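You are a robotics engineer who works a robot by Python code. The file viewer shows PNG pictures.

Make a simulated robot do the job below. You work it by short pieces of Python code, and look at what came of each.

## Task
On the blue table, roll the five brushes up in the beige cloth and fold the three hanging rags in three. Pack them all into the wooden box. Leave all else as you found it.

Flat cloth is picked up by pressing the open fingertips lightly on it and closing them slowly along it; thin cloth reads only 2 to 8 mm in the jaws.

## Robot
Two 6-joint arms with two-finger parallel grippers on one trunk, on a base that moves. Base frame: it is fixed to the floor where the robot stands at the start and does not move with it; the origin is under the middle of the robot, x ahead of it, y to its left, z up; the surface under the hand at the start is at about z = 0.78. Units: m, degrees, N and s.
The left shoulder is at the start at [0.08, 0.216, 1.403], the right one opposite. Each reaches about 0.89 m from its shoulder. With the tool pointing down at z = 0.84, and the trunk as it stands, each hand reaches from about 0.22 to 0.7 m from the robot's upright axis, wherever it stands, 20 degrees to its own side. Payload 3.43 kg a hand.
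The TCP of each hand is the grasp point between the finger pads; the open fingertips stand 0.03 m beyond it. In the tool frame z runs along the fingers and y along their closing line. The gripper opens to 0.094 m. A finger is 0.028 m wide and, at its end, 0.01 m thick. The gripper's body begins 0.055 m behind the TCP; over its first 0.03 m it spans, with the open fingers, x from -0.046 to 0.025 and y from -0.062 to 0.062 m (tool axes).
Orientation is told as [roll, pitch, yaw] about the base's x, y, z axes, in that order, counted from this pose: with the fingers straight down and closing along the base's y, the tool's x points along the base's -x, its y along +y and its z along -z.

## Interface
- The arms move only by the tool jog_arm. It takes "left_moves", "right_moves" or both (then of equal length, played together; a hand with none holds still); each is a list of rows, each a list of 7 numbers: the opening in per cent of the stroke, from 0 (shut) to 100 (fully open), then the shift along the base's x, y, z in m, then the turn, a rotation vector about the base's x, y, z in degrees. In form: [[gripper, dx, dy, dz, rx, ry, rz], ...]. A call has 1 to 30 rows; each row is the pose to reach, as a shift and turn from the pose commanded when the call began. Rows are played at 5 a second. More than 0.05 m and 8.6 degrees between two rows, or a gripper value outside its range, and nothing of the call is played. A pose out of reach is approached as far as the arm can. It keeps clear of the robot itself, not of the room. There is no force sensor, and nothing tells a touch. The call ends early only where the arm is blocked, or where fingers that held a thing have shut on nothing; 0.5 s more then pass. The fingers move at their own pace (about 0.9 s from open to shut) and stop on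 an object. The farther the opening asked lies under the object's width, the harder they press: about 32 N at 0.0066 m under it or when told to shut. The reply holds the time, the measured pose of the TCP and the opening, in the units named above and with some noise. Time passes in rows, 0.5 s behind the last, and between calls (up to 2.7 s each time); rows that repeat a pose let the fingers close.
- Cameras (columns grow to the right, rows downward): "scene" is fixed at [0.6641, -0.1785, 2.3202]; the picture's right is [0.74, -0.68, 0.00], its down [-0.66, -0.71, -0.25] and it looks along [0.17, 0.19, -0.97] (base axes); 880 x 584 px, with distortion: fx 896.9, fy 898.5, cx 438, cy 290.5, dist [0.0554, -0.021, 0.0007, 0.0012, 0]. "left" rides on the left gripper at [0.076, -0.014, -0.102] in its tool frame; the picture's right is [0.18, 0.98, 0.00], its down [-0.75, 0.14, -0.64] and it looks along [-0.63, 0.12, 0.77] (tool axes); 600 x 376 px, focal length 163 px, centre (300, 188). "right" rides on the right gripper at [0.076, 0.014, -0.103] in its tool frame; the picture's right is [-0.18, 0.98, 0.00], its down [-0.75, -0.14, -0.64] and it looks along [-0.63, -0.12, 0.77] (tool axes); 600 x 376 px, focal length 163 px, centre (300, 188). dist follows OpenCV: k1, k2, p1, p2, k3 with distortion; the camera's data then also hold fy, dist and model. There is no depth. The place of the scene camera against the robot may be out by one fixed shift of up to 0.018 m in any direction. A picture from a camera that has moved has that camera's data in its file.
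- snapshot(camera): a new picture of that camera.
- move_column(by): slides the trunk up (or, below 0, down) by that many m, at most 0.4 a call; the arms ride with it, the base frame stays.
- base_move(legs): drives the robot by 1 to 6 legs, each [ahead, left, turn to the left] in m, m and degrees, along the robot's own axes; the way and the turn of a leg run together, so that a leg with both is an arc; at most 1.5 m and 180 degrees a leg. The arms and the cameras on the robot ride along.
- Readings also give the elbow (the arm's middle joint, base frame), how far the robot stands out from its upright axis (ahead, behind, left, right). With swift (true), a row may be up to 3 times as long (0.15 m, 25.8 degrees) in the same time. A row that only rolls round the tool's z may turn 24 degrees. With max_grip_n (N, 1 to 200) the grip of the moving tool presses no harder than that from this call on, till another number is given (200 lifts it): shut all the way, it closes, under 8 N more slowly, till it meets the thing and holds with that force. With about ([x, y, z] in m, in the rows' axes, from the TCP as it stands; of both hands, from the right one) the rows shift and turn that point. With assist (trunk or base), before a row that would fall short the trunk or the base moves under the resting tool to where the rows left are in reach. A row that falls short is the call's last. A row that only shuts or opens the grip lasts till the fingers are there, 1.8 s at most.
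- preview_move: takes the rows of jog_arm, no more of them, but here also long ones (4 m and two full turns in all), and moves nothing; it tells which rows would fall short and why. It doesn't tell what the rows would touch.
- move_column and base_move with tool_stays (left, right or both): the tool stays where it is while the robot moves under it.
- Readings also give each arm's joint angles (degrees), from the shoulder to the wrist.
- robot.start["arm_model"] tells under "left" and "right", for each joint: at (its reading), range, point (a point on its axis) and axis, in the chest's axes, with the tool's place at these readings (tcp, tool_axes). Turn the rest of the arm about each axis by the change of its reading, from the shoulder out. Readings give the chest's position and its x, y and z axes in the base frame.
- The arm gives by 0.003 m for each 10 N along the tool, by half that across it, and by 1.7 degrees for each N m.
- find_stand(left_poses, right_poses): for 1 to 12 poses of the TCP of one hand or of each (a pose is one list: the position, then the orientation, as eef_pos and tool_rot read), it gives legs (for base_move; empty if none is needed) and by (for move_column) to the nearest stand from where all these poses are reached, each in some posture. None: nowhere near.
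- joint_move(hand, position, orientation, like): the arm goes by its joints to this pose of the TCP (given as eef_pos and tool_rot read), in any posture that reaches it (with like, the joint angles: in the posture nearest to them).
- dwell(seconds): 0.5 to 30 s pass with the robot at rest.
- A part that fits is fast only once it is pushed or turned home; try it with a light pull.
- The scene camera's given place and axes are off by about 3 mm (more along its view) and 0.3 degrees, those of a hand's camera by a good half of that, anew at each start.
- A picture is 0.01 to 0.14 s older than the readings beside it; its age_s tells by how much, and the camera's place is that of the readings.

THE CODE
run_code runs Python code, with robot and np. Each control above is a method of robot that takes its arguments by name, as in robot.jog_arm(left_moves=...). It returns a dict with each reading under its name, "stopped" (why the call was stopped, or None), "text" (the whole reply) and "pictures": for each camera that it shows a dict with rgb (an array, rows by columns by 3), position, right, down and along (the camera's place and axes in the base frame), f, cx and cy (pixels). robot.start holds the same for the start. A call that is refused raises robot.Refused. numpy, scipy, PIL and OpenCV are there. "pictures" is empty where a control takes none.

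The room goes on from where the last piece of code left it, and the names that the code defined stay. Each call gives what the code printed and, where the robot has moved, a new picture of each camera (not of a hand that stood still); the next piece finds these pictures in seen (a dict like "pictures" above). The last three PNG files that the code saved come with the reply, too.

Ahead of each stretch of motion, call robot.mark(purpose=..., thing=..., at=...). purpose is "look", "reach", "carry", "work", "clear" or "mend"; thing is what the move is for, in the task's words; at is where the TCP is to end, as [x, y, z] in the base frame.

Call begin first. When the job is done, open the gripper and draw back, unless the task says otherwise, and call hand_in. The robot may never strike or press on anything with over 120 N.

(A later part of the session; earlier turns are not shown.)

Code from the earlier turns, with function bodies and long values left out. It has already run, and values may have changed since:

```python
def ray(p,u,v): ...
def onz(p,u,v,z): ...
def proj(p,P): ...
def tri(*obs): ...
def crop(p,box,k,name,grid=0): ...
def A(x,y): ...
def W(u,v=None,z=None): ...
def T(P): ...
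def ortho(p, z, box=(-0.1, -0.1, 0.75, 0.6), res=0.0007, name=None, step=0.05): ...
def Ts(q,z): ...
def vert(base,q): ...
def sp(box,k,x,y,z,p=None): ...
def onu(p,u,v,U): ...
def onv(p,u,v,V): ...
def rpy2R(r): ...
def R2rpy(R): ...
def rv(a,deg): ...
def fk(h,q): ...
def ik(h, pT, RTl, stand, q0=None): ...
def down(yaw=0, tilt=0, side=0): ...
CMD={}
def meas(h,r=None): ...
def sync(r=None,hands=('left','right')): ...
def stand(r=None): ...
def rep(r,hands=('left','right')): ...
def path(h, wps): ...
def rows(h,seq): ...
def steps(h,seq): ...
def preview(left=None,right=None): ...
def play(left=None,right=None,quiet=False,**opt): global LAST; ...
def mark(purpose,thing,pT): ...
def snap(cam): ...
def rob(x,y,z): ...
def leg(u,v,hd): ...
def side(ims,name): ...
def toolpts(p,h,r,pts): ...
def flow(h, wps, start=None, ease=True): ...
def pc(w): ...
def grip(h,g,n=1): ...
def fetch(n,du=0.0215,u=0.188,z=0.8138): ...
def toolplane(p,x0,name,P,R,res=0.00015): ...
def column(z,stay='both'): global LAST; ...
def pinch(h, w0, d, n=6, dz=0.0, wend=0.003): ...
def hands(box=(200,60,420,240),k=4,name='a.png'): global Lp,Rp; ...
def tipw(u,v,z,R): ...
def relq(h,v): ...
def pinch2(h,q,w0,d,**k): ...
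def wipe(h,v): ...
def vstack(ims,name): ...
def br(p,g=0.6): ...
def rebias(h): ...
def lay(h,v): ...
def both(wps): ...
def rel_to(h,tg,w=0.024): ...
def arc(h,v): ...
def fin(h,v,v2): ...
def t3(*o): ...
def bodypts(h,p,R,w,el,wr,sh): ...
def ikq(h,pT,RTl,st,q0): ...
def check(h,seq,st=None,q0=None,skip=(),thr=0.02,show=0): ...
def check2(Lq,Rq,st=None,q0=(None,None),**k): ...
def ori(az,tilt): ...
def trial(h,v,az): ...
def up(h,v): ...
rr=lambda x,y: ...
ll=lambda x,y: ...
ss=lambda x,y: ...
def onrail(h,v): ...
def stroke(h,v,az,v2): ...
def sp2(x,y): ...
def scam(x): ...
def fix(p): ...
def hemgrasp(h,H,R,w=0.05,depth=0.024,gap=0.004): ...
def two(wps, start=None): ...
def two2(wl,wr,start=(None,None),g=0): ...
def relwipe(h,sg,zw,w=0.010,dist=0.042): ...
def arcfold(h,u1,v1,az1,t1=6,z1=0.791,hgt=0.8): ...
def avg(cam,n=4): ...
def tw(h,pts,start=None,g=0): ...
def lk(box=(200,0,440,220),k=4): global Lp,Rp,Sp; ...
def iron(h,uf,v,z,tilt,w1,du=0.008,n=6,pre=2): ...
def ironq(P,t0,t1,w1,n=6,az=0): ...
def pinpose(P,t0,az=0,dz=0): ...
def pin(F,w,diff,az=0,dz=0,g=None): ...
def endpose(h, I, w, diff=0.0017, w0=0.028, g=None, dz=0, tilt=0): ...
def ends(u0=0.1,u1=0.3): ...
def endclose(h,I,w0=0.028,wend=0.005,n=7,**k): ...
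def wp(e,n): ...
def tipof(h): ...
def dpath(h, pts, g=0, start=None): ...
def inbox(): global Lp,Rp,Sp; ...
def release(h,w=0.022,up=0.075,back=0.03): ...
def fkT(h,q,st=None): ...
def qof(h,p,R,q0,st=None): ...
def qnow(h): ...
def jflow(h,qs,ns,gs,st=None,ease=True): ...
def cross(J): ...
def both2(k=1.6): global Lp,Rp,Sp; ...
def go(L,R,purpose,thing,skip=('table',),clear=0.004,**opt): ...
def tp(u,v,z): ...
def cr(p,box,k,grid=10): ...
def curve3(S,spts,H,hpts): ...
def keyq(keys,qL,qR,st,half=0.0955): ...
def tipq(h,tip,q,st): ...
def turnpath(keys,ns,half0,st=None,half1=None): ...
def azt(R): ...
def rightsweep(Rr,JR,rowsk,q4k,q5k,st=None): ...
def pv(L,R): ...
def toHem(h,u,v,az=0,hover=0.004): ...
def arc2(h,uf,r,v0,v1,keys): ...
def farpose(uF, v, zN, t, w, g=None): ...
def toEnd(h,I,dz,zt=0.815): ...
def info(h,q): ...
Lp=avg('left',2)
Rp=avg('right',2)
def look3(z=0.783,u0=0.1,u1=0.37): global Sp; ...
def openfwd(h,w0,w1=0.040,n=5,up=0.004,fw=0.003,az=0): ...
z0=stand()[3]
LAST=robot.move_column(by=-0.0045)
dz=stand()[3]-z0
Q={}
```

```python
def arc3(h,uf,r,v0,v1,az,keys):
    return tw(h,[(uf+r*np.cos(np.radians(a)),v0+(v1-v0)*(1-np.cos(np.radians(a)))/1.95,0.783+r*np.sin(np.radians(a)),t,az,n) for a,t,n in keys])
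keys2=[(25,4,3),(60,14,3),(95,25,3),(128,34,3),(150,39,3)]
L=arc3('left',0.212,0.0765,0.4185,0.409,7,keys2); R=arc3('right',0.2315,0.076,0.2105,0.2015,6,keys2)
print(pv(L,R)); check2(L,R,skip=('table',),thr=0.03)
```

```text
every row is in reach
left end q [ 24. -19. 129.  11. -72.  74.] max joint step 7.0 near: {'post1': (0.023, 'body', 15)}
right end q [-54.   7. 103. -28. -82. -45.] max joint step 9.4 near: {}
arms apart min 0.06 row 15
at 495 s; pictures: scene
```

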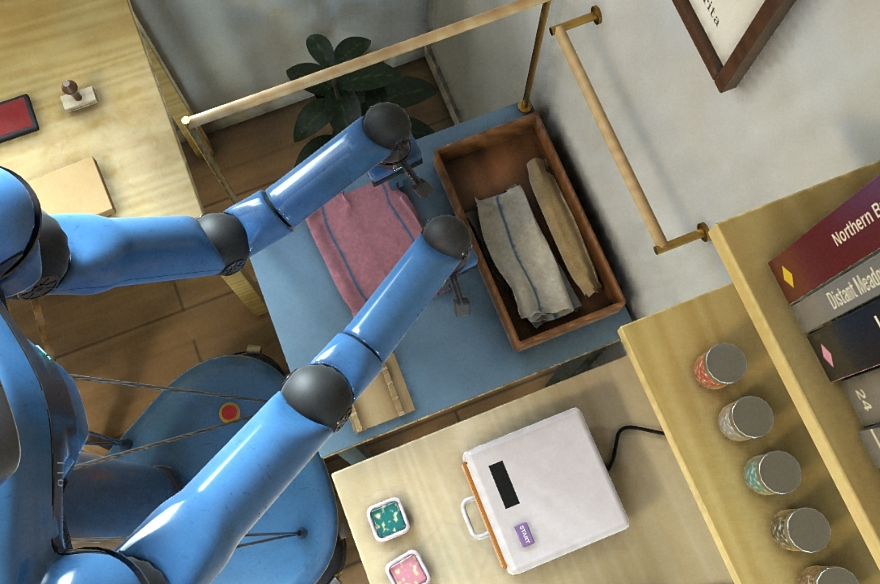

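```python
kl=[(25,4,3),(60,13,3),(95,23,3),(128,31,3),(150,35,2),(167,37,3)]
kr=[(25,4,3),(60,14,3),(95,25,3),(128,34,3),(150,38,2),(167,40,3)]
L=arc3('left',0.212,0.0765,0.4185,0.409,7,kl); R=arc3('right',0.2315,0.076,0.2105,0.2015,6,kr)
go(L,R,'work','pink rag',max_grip_n=15)
print(tipof('left'),tipof('right'))
look3(0.786,0.06,0.30)
```

```text
left end q [ 24. -20. 126.  11. -71.  73.] max joint step 6.7 near: {}
right end q [-56.   5. 101. -30. -79. -42.] max joint step 9.4 near: {}
t 498.5 stopped None
  left [0.1193 0.4064 0.8244] err mm [-0.2 -0.3  0.2] deg [ 0.2 -0.1  0.1] w 0.0023 q [23.8, -20.4, 0.0, 126.7, 10.3, -70.6, 73.2]
  right [0.1377 0.1992 0.8232] err mm [-0.6 -0.2  0.1] deg [ 0.2  0.  -0.1] w 0.0027 q [-55.8, 4.7, 0.0, 101.2, -29.9, -78.9, -41.6]
[0.1375 0.4089 0.8002] [0.1574 0.2014 0.8001]
at 498 s; pictures: scene, right, left, a.png, b.png
```

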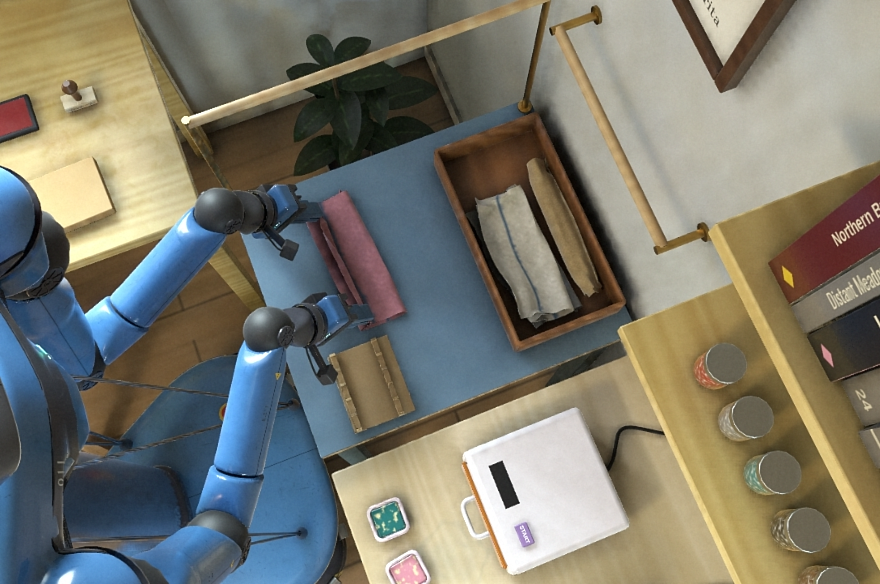

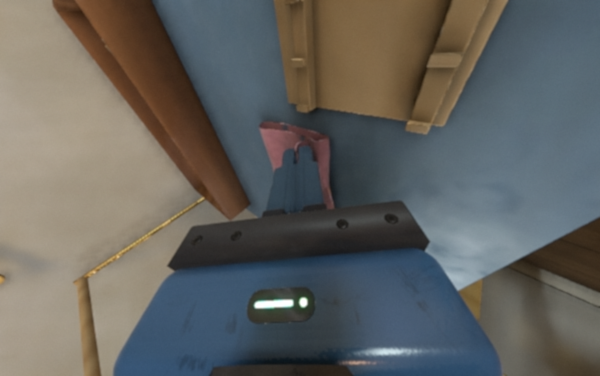

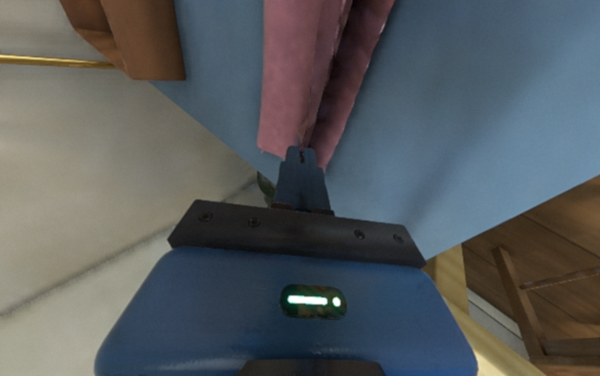

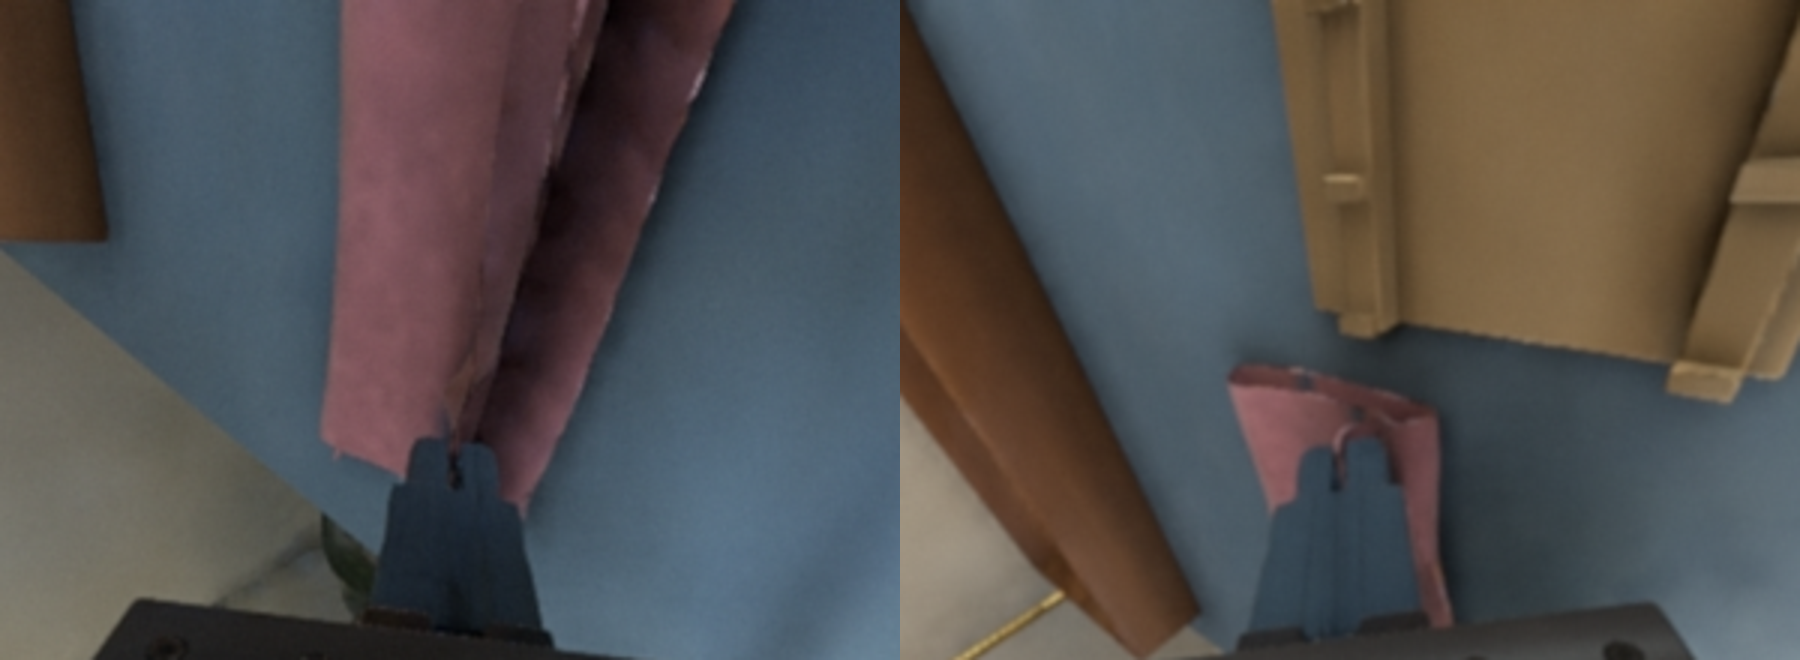

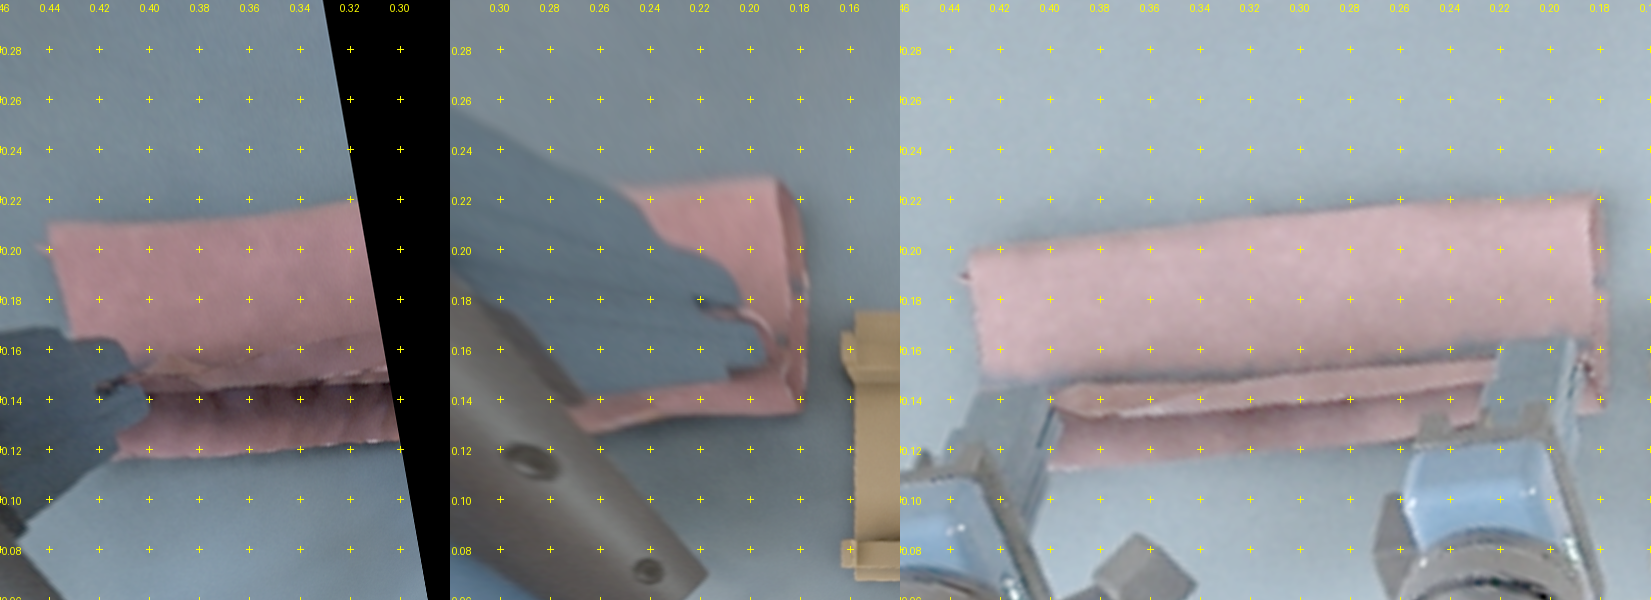

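```python
L=tw('left',[(0.160,0.411,0.836,32,7,3),(0.198,0.414,0.856,22,7,3),(0.226,0.415,0.850,16,7,3)])
R=tw('right',[(0.180,0.203,0.836,34,6,3),(0.219,0.206,0.855,23,6,3),(0.250,0.2075,0.846,16,6,3)])
go(L,R,'mend','pink rag',max_grip_n=15)
look3(0.784,0.08,0.32)
```

```text
left end q [  16.   10.  113.    3. -107.   82.] max joint step 6.4 near: {}
right end q [-40.  29.  83.  -9. -98. -58.] max joint step 4.3 near: {}
t 500.8 stopped None
  left [0.2175 0.4138 0.8793] err mm [-0.3 -0.2  0.5] deg [-0.1 -0.2 -0.1] w 0.0023 q [16.3, 9.5, 0.0, 113.3, 2.8, -106.7, 82.1]
  right [0.2414 0.2066 0.8754] err mm [-0.3 -0.   0.6] deg [-0.1 -0.1 -0.3] w 0.0023 q [-40.2, 28.8, 0.0, 83.4, -9.2, -98.7, -58.2]
at 501 s; pictures: scene, right, left, a.png, b.png
```

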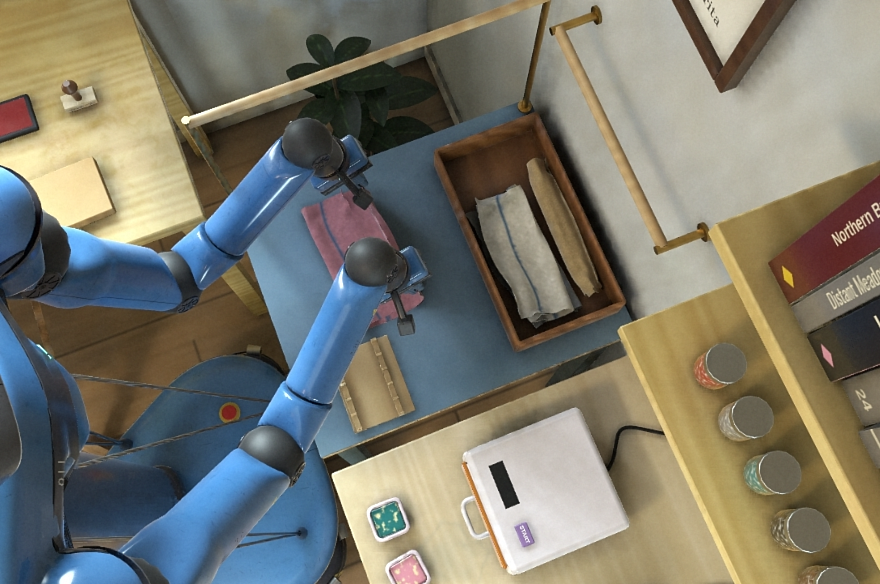

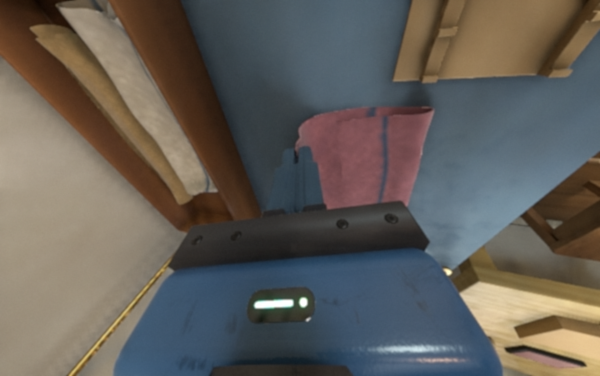

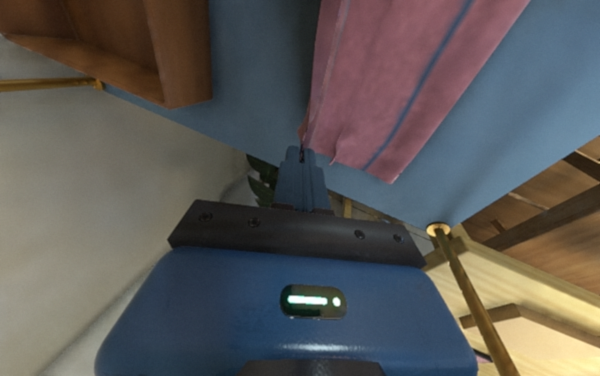

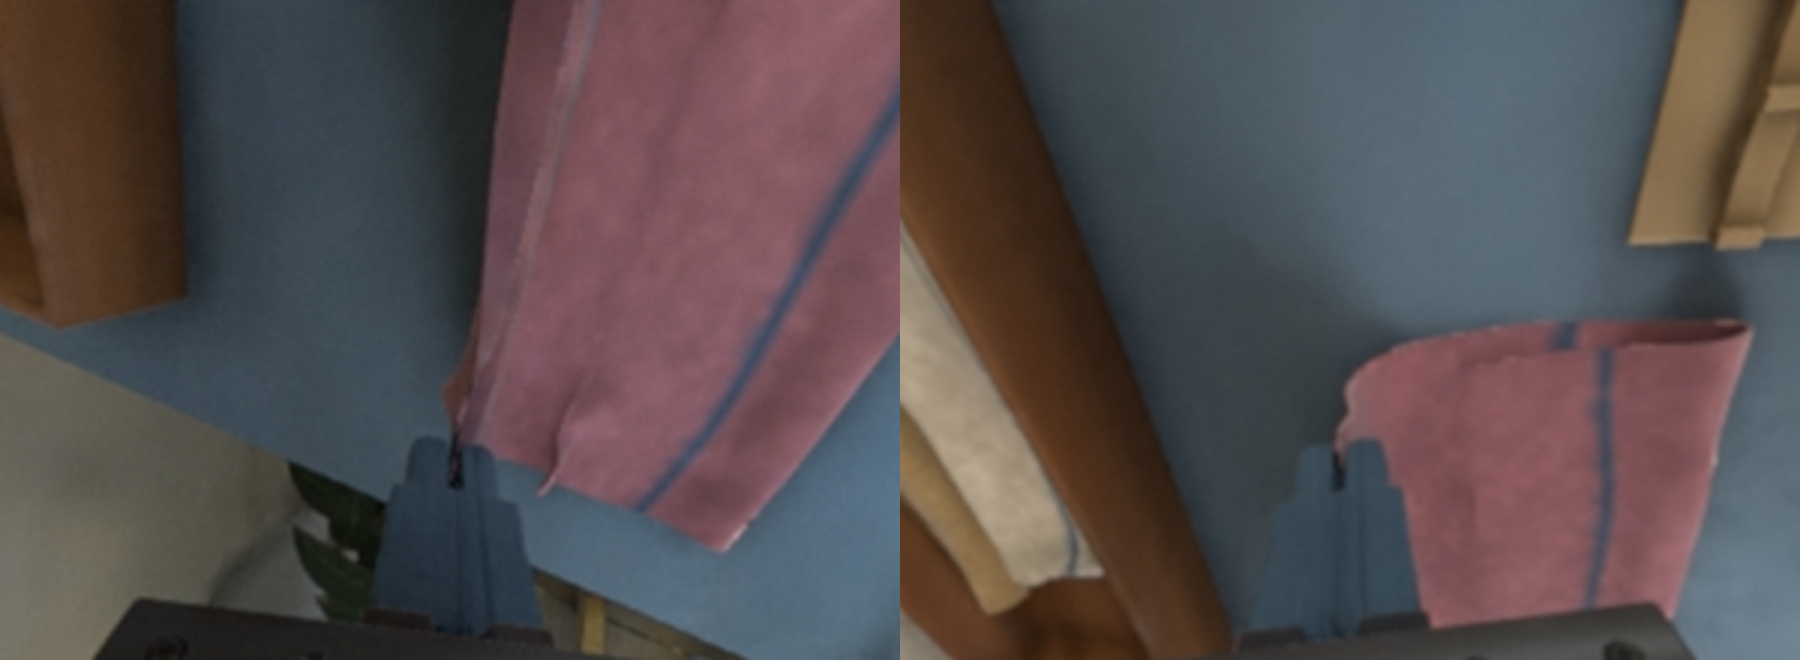

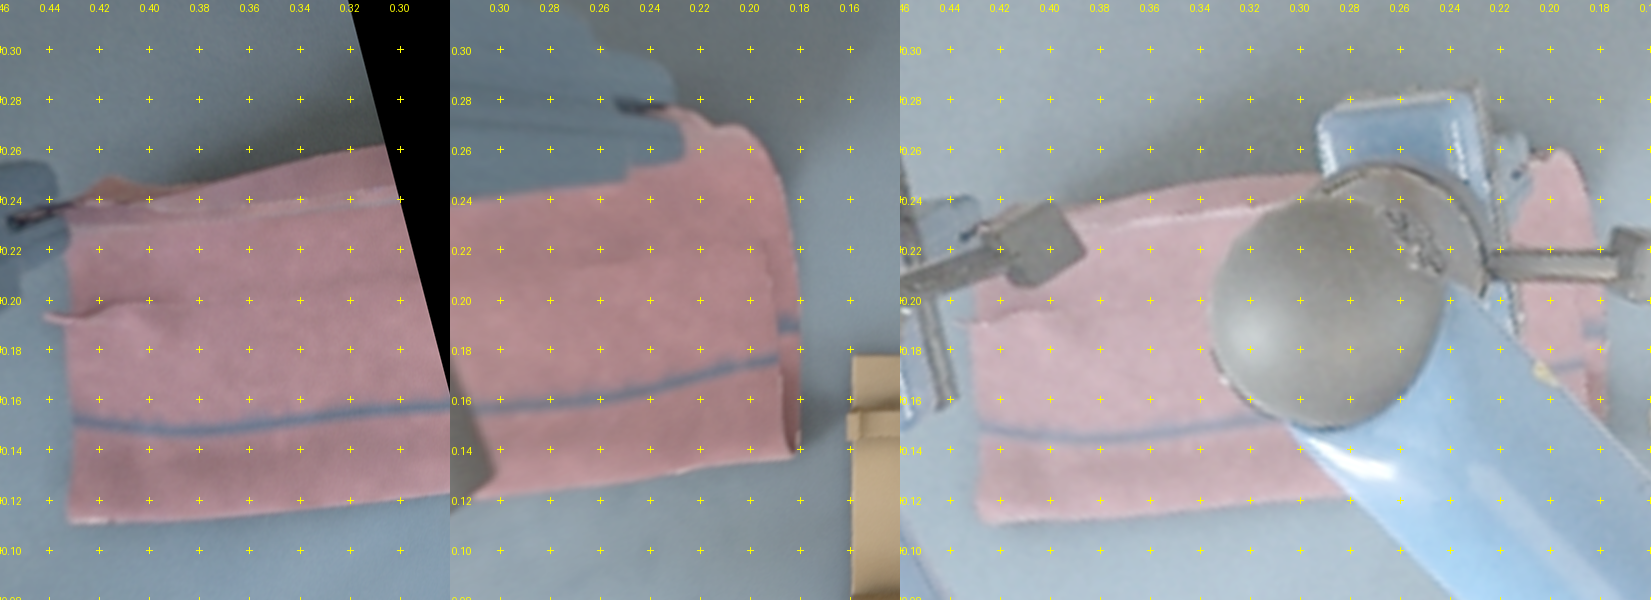

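```python
L=tw('left',[(0.199,0.4135,0.853,25,7,3),(0.166,0.411,0.838,32,7,3),(0.149,0.410,0.818,36,7,2),(0.139,0.409,0.7995,38,7,3)])
R=tw('right',[(0.223,0.206,0.850,27,6,3),(0.191,0.2035,0.835,36,6,3),(0.175,0.202,0.817,41,6,2),(0.165,0.2015,0.7995,43,6,3)])
go(L,R,'work','pink rag',max_grip_n=15)
look3(0.786,0.06,0.30)
```

```text
left end q [ 24. -21. 126.  11. -69.  73.] max joint step 5.4 near: {}
right end q [-56.   4. 100. -32. -76. -40.] max joint step 4.3 near: {}
t 503.4 stopped None
  left [0.1205 0.4063 0.8232] err mm [-0.1 -0.5  0.1] deg [ 0.3  0.  -0.3] w 0.0023 q [23.9, -20.7, 0.0, 126.4, 10.9, -69.2, 72.4]
  right [0.144  0.1992 0.8224] err mm [-0.6 -0.2  1. ] deg [ 0.  -0.1 -0.3] w 0.0027 q [-56.0, 4.3, 0.0, 100.2, -32.7, -76.0, -40.1]
at 503 s; pictures: scene, right, left, a.png, b.png
```

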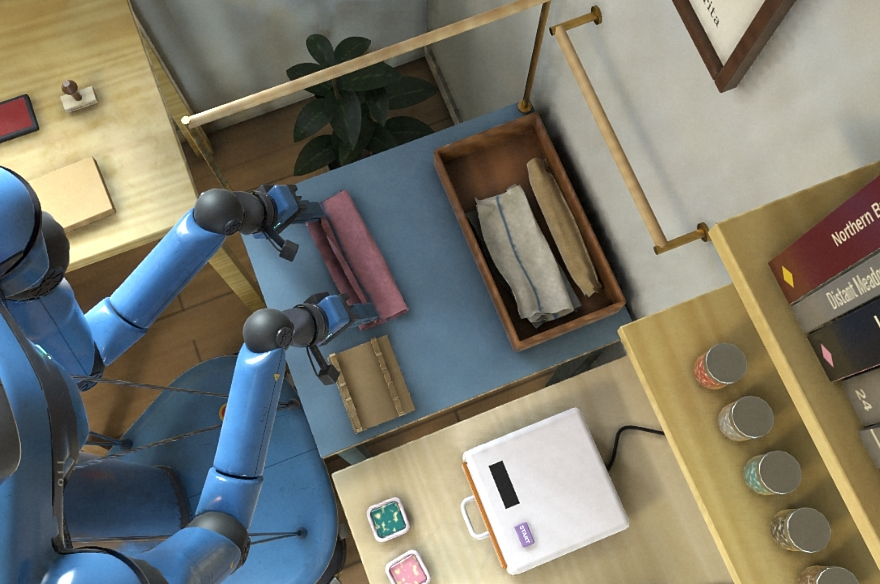

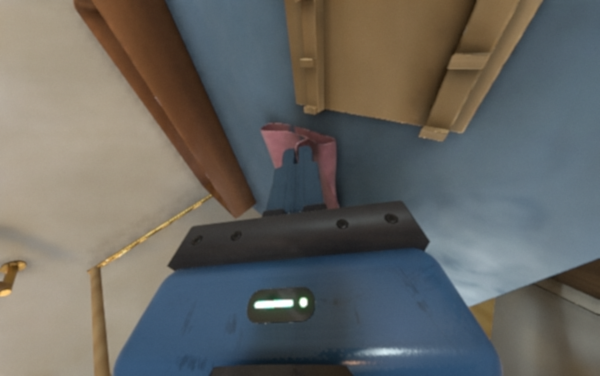

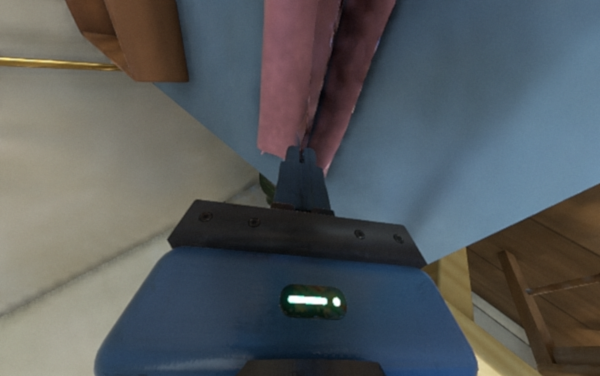

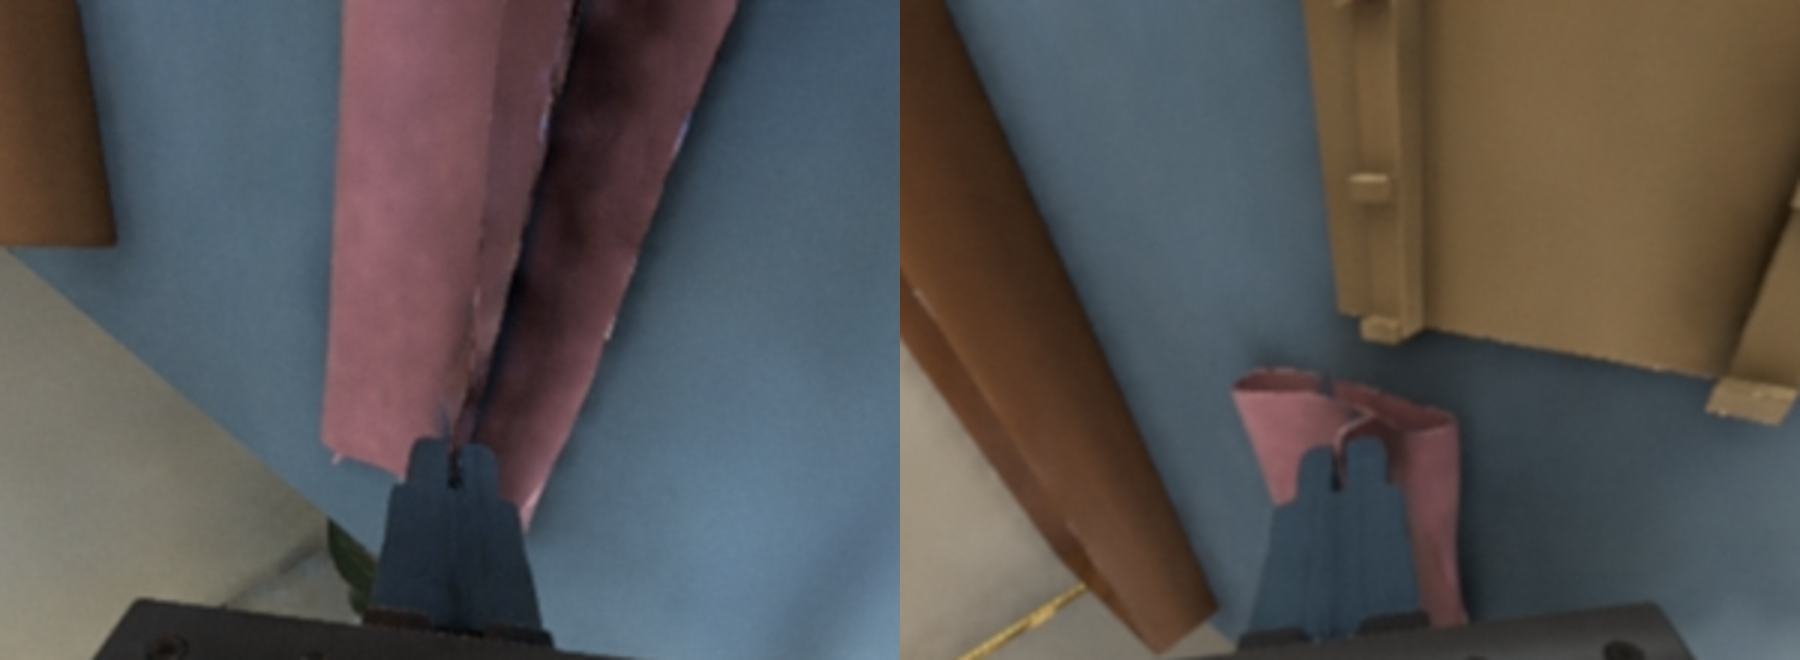

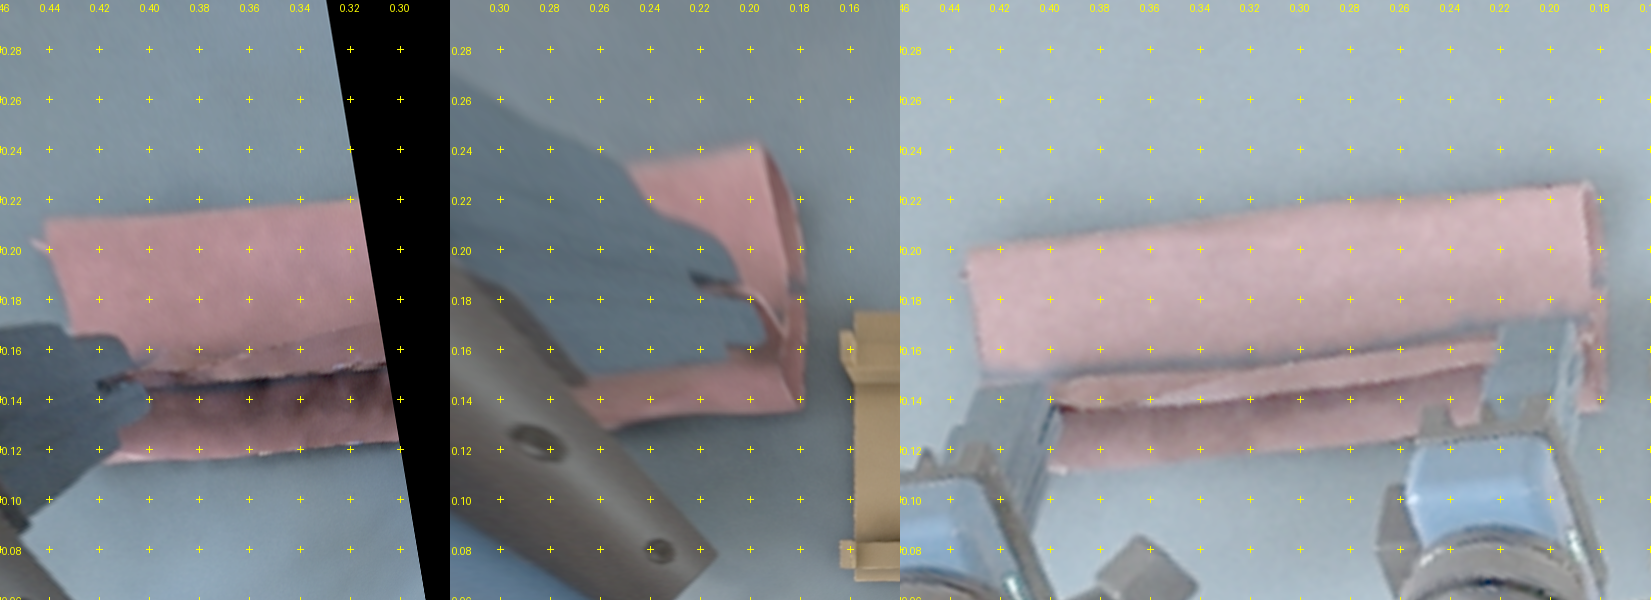

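```python
def farpose(uF,v,zN,t,w,g=None,az=0):
    R=ori(az,t); c,s=np.cos(np.radians(t)),np.sin(np.radians(t))
    zF=zN+(w+0.010)*s
    tip=np.array([uF-w/2*c*np.cos(np.radians(az)),v-w/2*c*np.sin(np.radians(az)),zF-w/2*s])
    return (tip-0.03*R[:,2],R,pc(w if g is None else g))
Q={}
for h,v,u1,t0,az in (('left',0.4085,0.133,38,7),('right',0.2005,0.1545,42,6)):
    q=tw(h,[(u1,v,0.7995,t0-1,az,3)])
    u0=u1+0.001
    for du,zN,t,w,g in ((0.002,0.7935,t0-3,0.005,0.010),(0.004,0.7945,32,0.012,0.016),(0.005,0.7945,26,0.018,0.021),(0.005,0.7945,20,0.022,0.025),(0.004,0.7945,15,0.026,0.028),(0.003,0.7945,11,0.029,0.030),(0.002,0.7945,9,0.030,0.030)):
        q.append(farpose(u0+du,v,zN,t,w,g,az))
    Q[h]=q
go(Q['left'][:3],Q['right'][:3],'work','pink rag',max_grip_n=15)
look3(0.788,0.06,0.28)
```

```text
left end q [ 24. -21. 127.  11. -71.  73.] max joint step 0.5 near: {}
right end q [-56.   4. 101. -31. -78. -41.] max joint step 0.9 near: {}
t 504.6 stopped None
  left [0.1146 0.4063 0.8234] err mm [-0.5  0.  -0.1] deg [ 0.  -0.2 -0.3] w 0.0023 q [24.6, -21.2, 0.0, 127.0, 11.3, -70.3, 71.8]
  right [0.1341 0.1987 0.823 ] err mm [-0.8  0.3  0.9] deg [-0.1 -0.2 -0.2] w 0.0027 q [-56.7, 4.1, 0.0, 101.4, -31.4, -78.4, -40.5]
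at 505 s; pictures: scene, right, left, a.png, b.png
```

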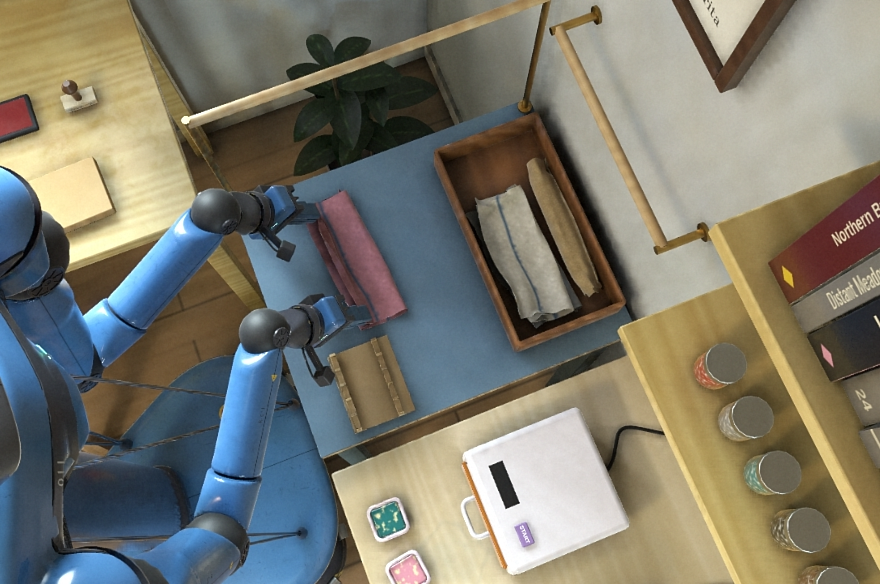

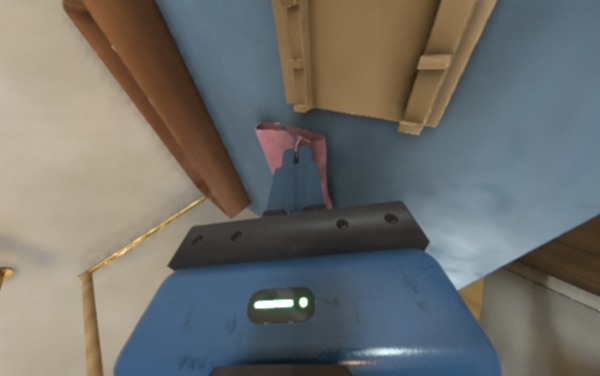

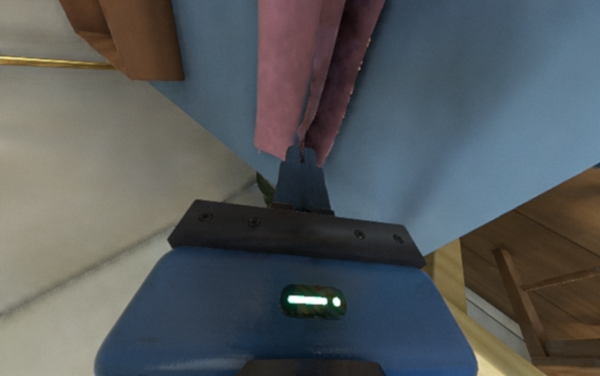

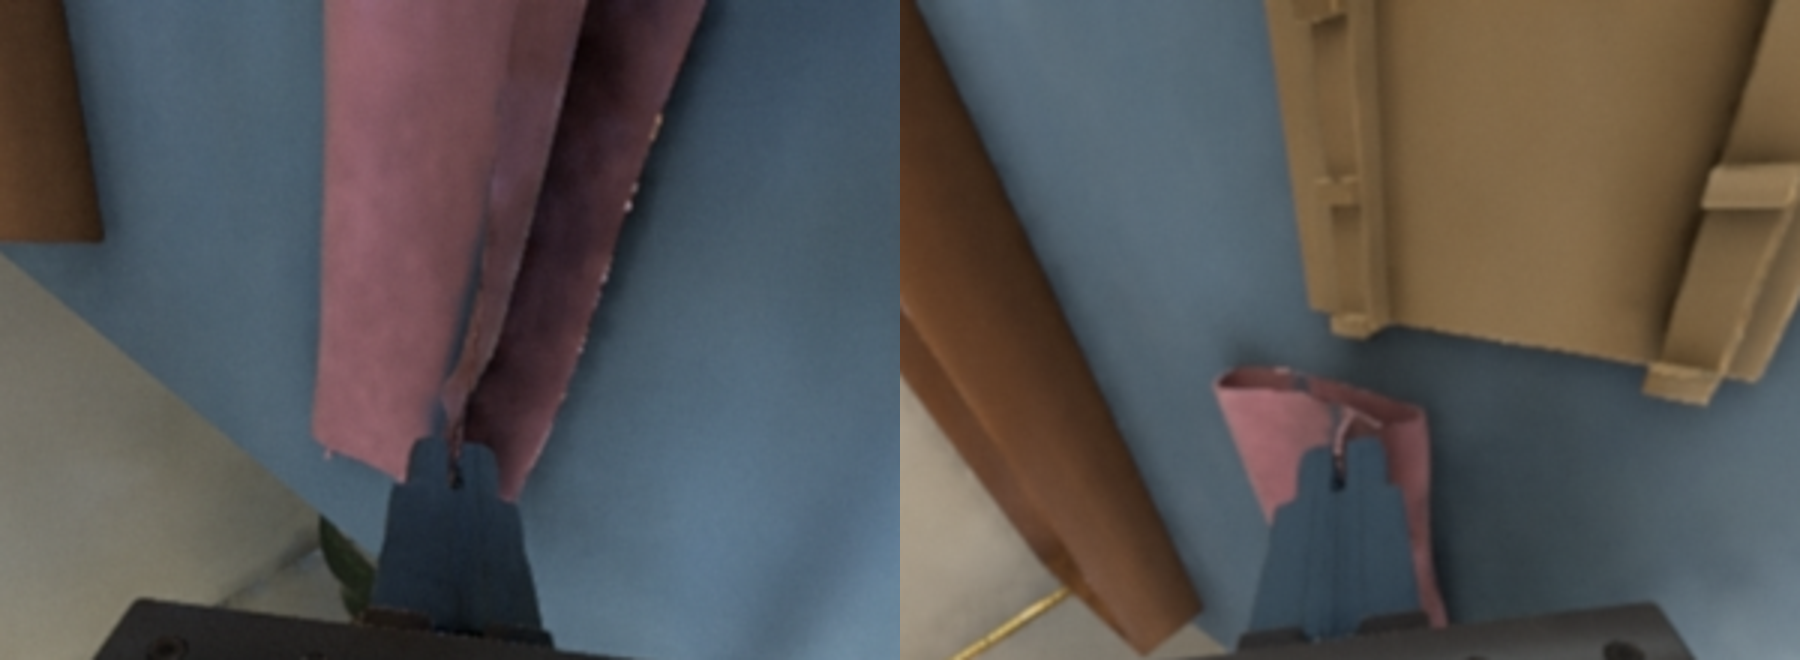

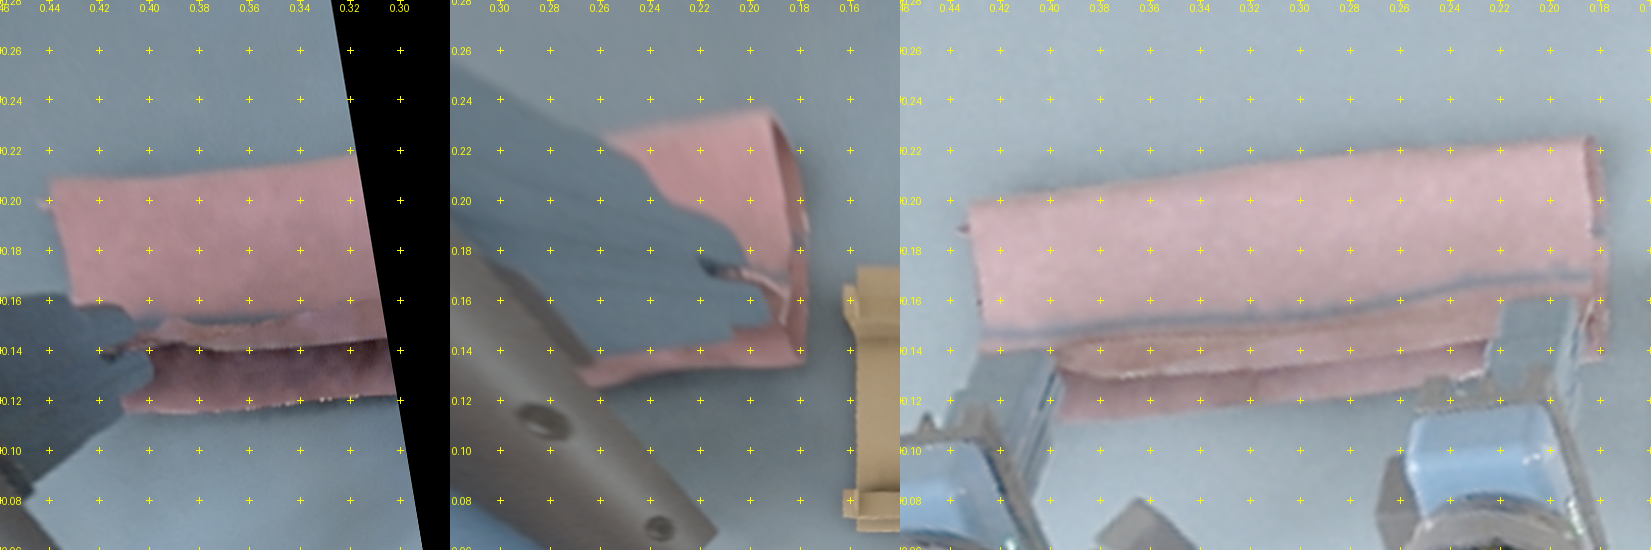

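```python
go(Q['left'][3:],Q['right'][3:],'clear','pink rag',max_grip_n=200)
look3(0.788,0.06,0.28)
```

```text
left end q [  19.   -4.  121.    2. -107.   79.] max joint step 8.6 near: {}
right end q [ -46.   17.   93.   -6. -104.  -52.] max joint step 6.3 near: {}
t 506.6 stopped None
  left [0.1159 0.4061 0.828 ] err mm [-0.7 -0.  -0. ] deg [ 0.1 -0.4 -0.3] w 0.0285 q [19.3, -4.8, 0.0, 121.1, 2.0, -107.1, 78.4]
  right [0.1369 0.1984 0.8289] err mm [-1.2 -0.   0.9] deg [-0.3 -0.1 -0.2] w 0.0304 q [-46.3, 17.3, 0.0, 93.7, -6.3, -104.2, -51.7]
at 507 s; pictures: scene, right, left, a.png, b.png
```

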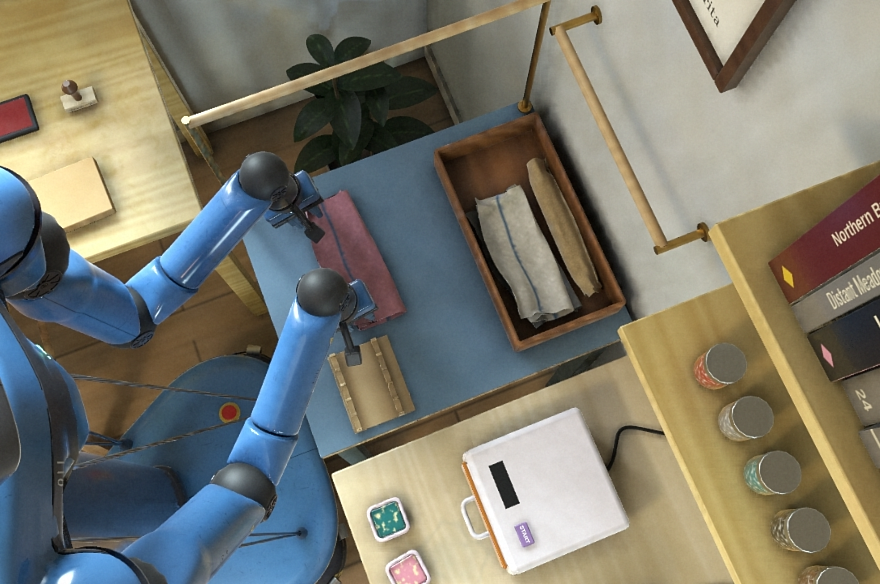

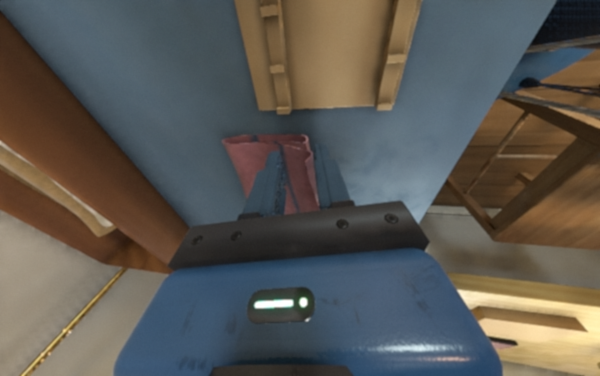

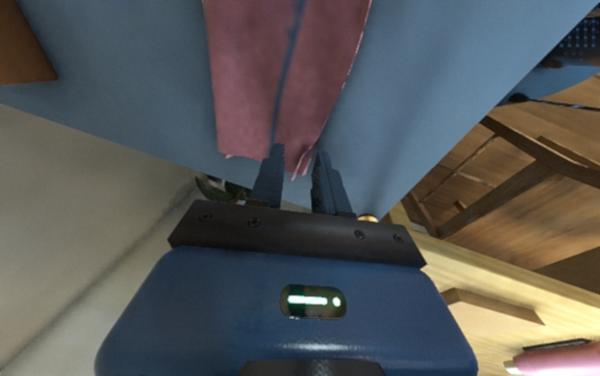

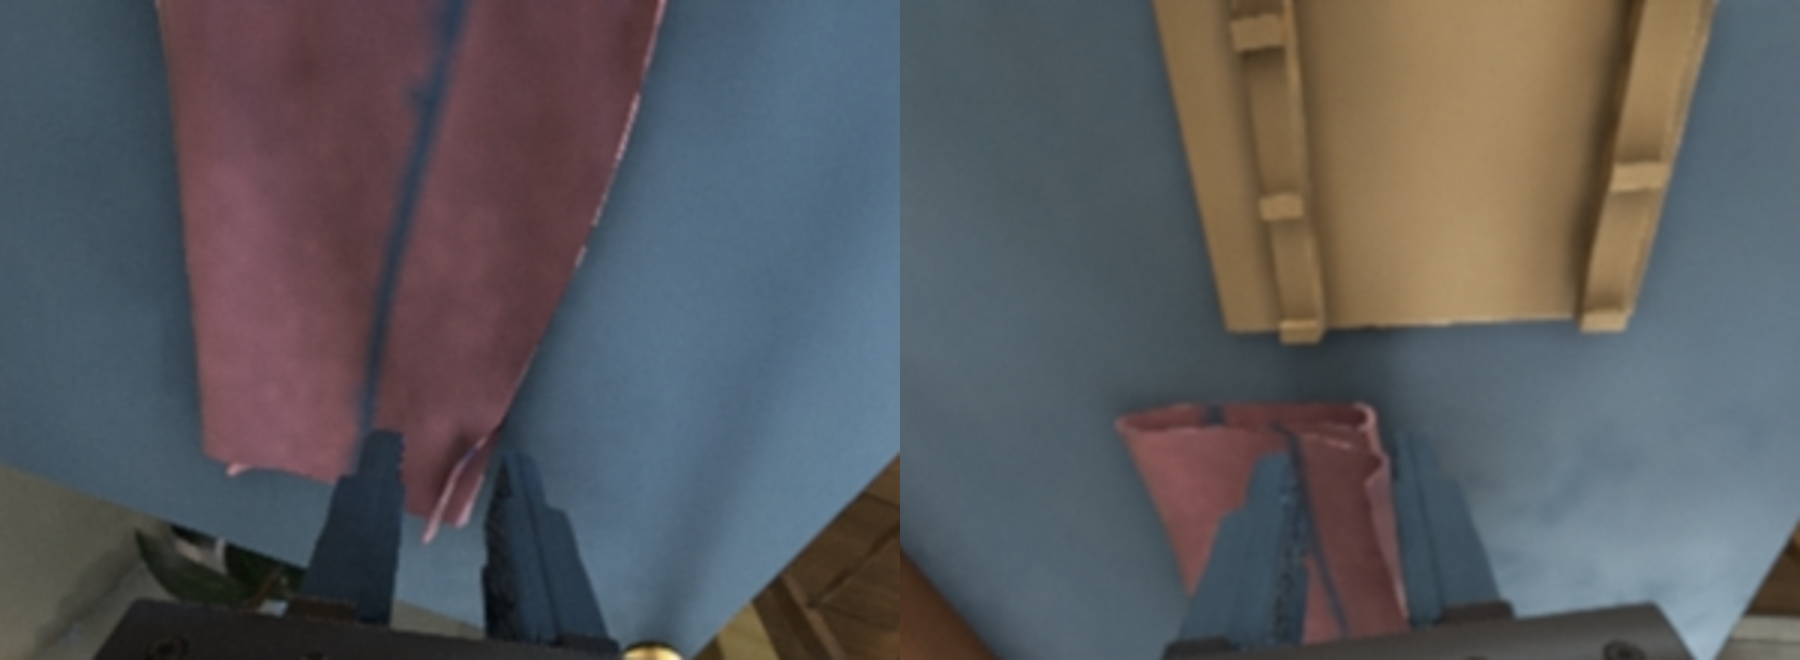

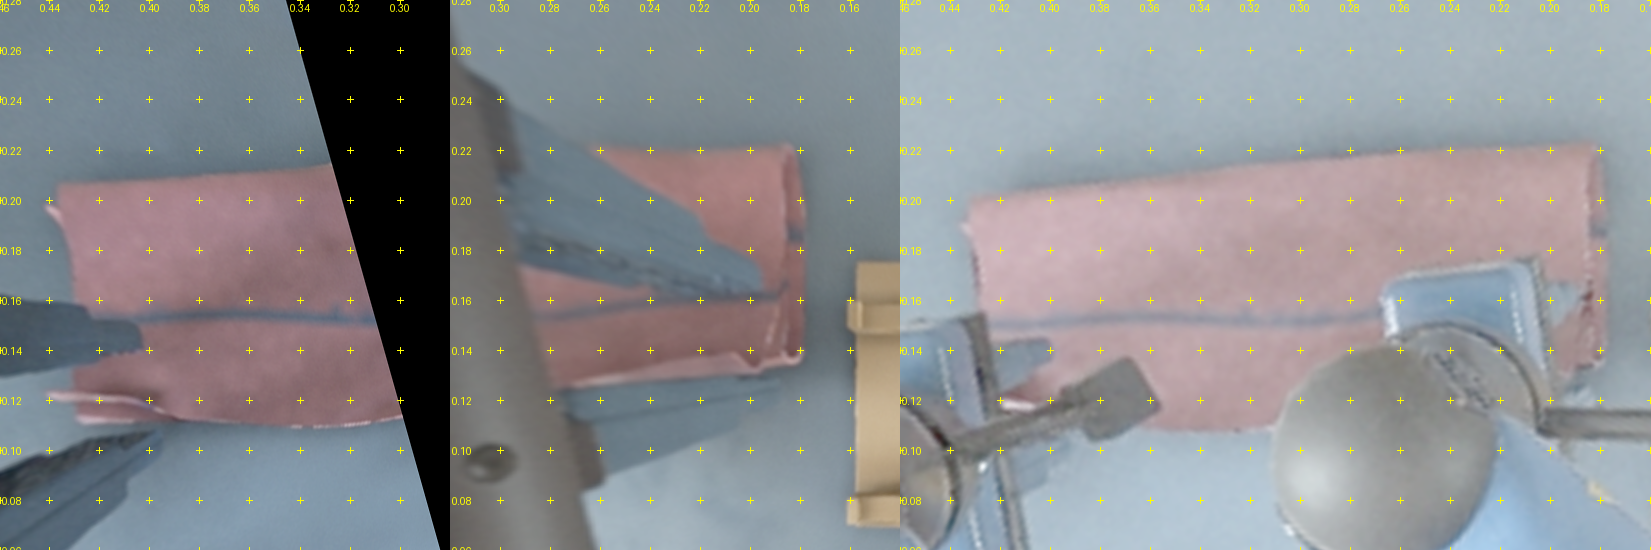

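```python
IL=np.array([0.159,0.400,0.781]); IR=np.array([0.177,0.2125,0.781])
Q={}
for h,v,u0,az,I,w0,dz,t1 in (('left',0.4085,0.136,7,IL,0.028,0.014,3),('right',0.2005,0.1575,6,IR,0.031,0.018,0)):
    q=[farpose(u0+du,v+0.1*du,zN,t,0.030,az=az) for du,zN,t in ((-0.005,0.792,9.5),(-0.013,0.790,10),(-0.022,0.789,11),(-0.029,0.790,12))]
    t0=q[-1][0]+0.03*q[-1][1][:,2]; sg=1 if h=='left' else -1
    e=endpose(h,I,w0,diff=0.0015,w0=w0,dz=dz,tilt=t1); te=e[0]+0.03*e[1][:,2]; zt=0.812
    W_=[(tipw(t0[0]-0.002,t0[1]-0.002,t0[2]+0.010,down(94,13)),down(94,13),pc(0.030),2),
        (tipw(t0[0]+0.020,t0[1]+0.2*(te[1]-t0[1])-(0.008 if h=='left' else 0),zt+0.002,down(78,11)),down(78,11),pc(w0),4),
        (tipw(te[0]-0.012,t0[1]+0.8*(te[1]-t0[1])-(0.008 if h=='left' else 0),zt+0.001,down(30,9)),down(30,9),pc(w0),7),
        (tipw(te[0],te[1],max(te[2],zt-0.007),down(4,t1+2,-sg*2)),down(4,t1+2,-sg*2),pc(w0),4),
        (e[0],e[1],pc(w0),2)]
    Q[h]=q+flow(h,W_,start=q[-1])
L,R=Q['left'],Q['right']; print(steps('left',L),steps('right',R))
print(pv(L,R)); check2(L,R,skip=('table',))
e0=endpose('left',IL,0.028,diff=0.0015); print(qof('left',e0[0],e0[1],[16,10,102,2,-110,-15]).round(1))
e0=endpose('left',IL,0.005,diff=0.0015); print(qof('left',e0[0],e0[1],[16,10,102,2,-110,-15]).round(1))
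```

```text
(np.float64(0.009535206647820838), np.float64(7.617933691021676)) (np.float64(0.009535313192501648), np.float64(7.947720590643482))
every row is in reach
left end q [  20.    6.  109.    3. -112.  -18.] max joint step 7.9 near: {'post1': (0.011, 'body', 9)}
right end q [ -39.   24.   83.    2. -106.   40.] max joint step 7.1 near: {'rack': (0.01, 'finger', 23)}
arms apart min 0.037 row 12
[  19.3    6.8  104.9    2.3 -112.5  -18.2]
[  17.7    6.3  105.6    2.3 -112.6  -16.6]
at 507 s; pictures: scene
```

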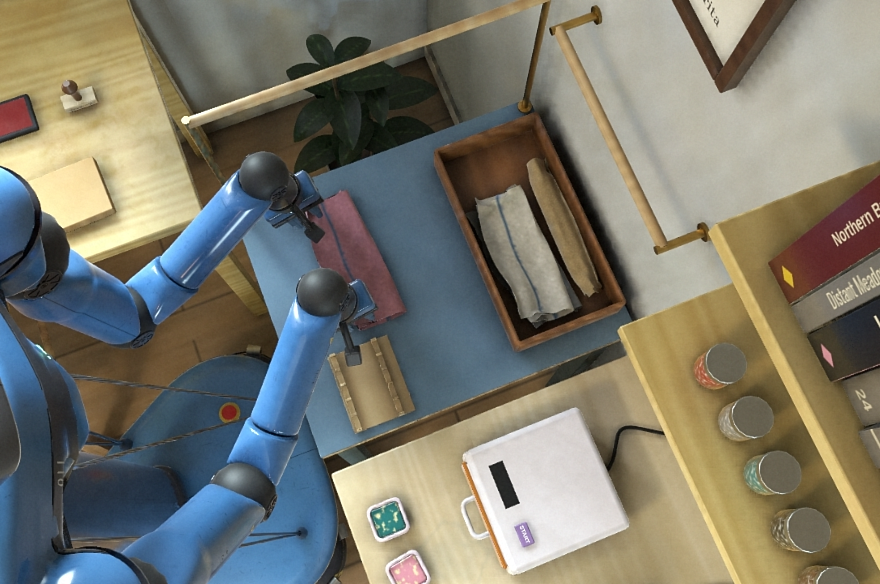

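```python
go(L,R,'reach','pink rag',max_grip_n=200)
def ends(u0=0.1,u1=0.3):
    lk((100,40,500,220),2)
    side([ortho(br(Lp),0.784,box=(u0,0.28,u1,0.47),res=0.0003,step=0.02),ortho(br(Rp),0.784,box=(u0,0.13,u1,0.32),res=0.0003,step=0.02)],'c.png')
ends(0.08,0.27)
```

```text
left end q [  20.    6.  109.    3. -112.  -18.] max joint step 7.9 near: {'post1': (0.011, 'body', 9)}
right end q [ -39.   24.   83.    2. -106.   40.] max joint step 7.1 near: {'rack': (0.01, 'finger', 23)}
t 511.6 stopped None
  left [0.1577 0.4205 0.8241] err mm [ 0.3  0.3 -0.1] deg [-0.   0.1 -0.3] w 0.0285 q [19.9, 5.7, 0.0, 109.0, 3.5, -112.6, -18.6]
  right [0.177  0.1907 0.8283] err mm [ 0.  -0.2  0.1] deg [-0.4  0.3 -0.2] w 0.0304 q [-39.3, 24.6, 0.0, 83.0, 1.6, -106.7, 39.7]
at 512 s; pictures: scene, right, left, a.png, c.png
```

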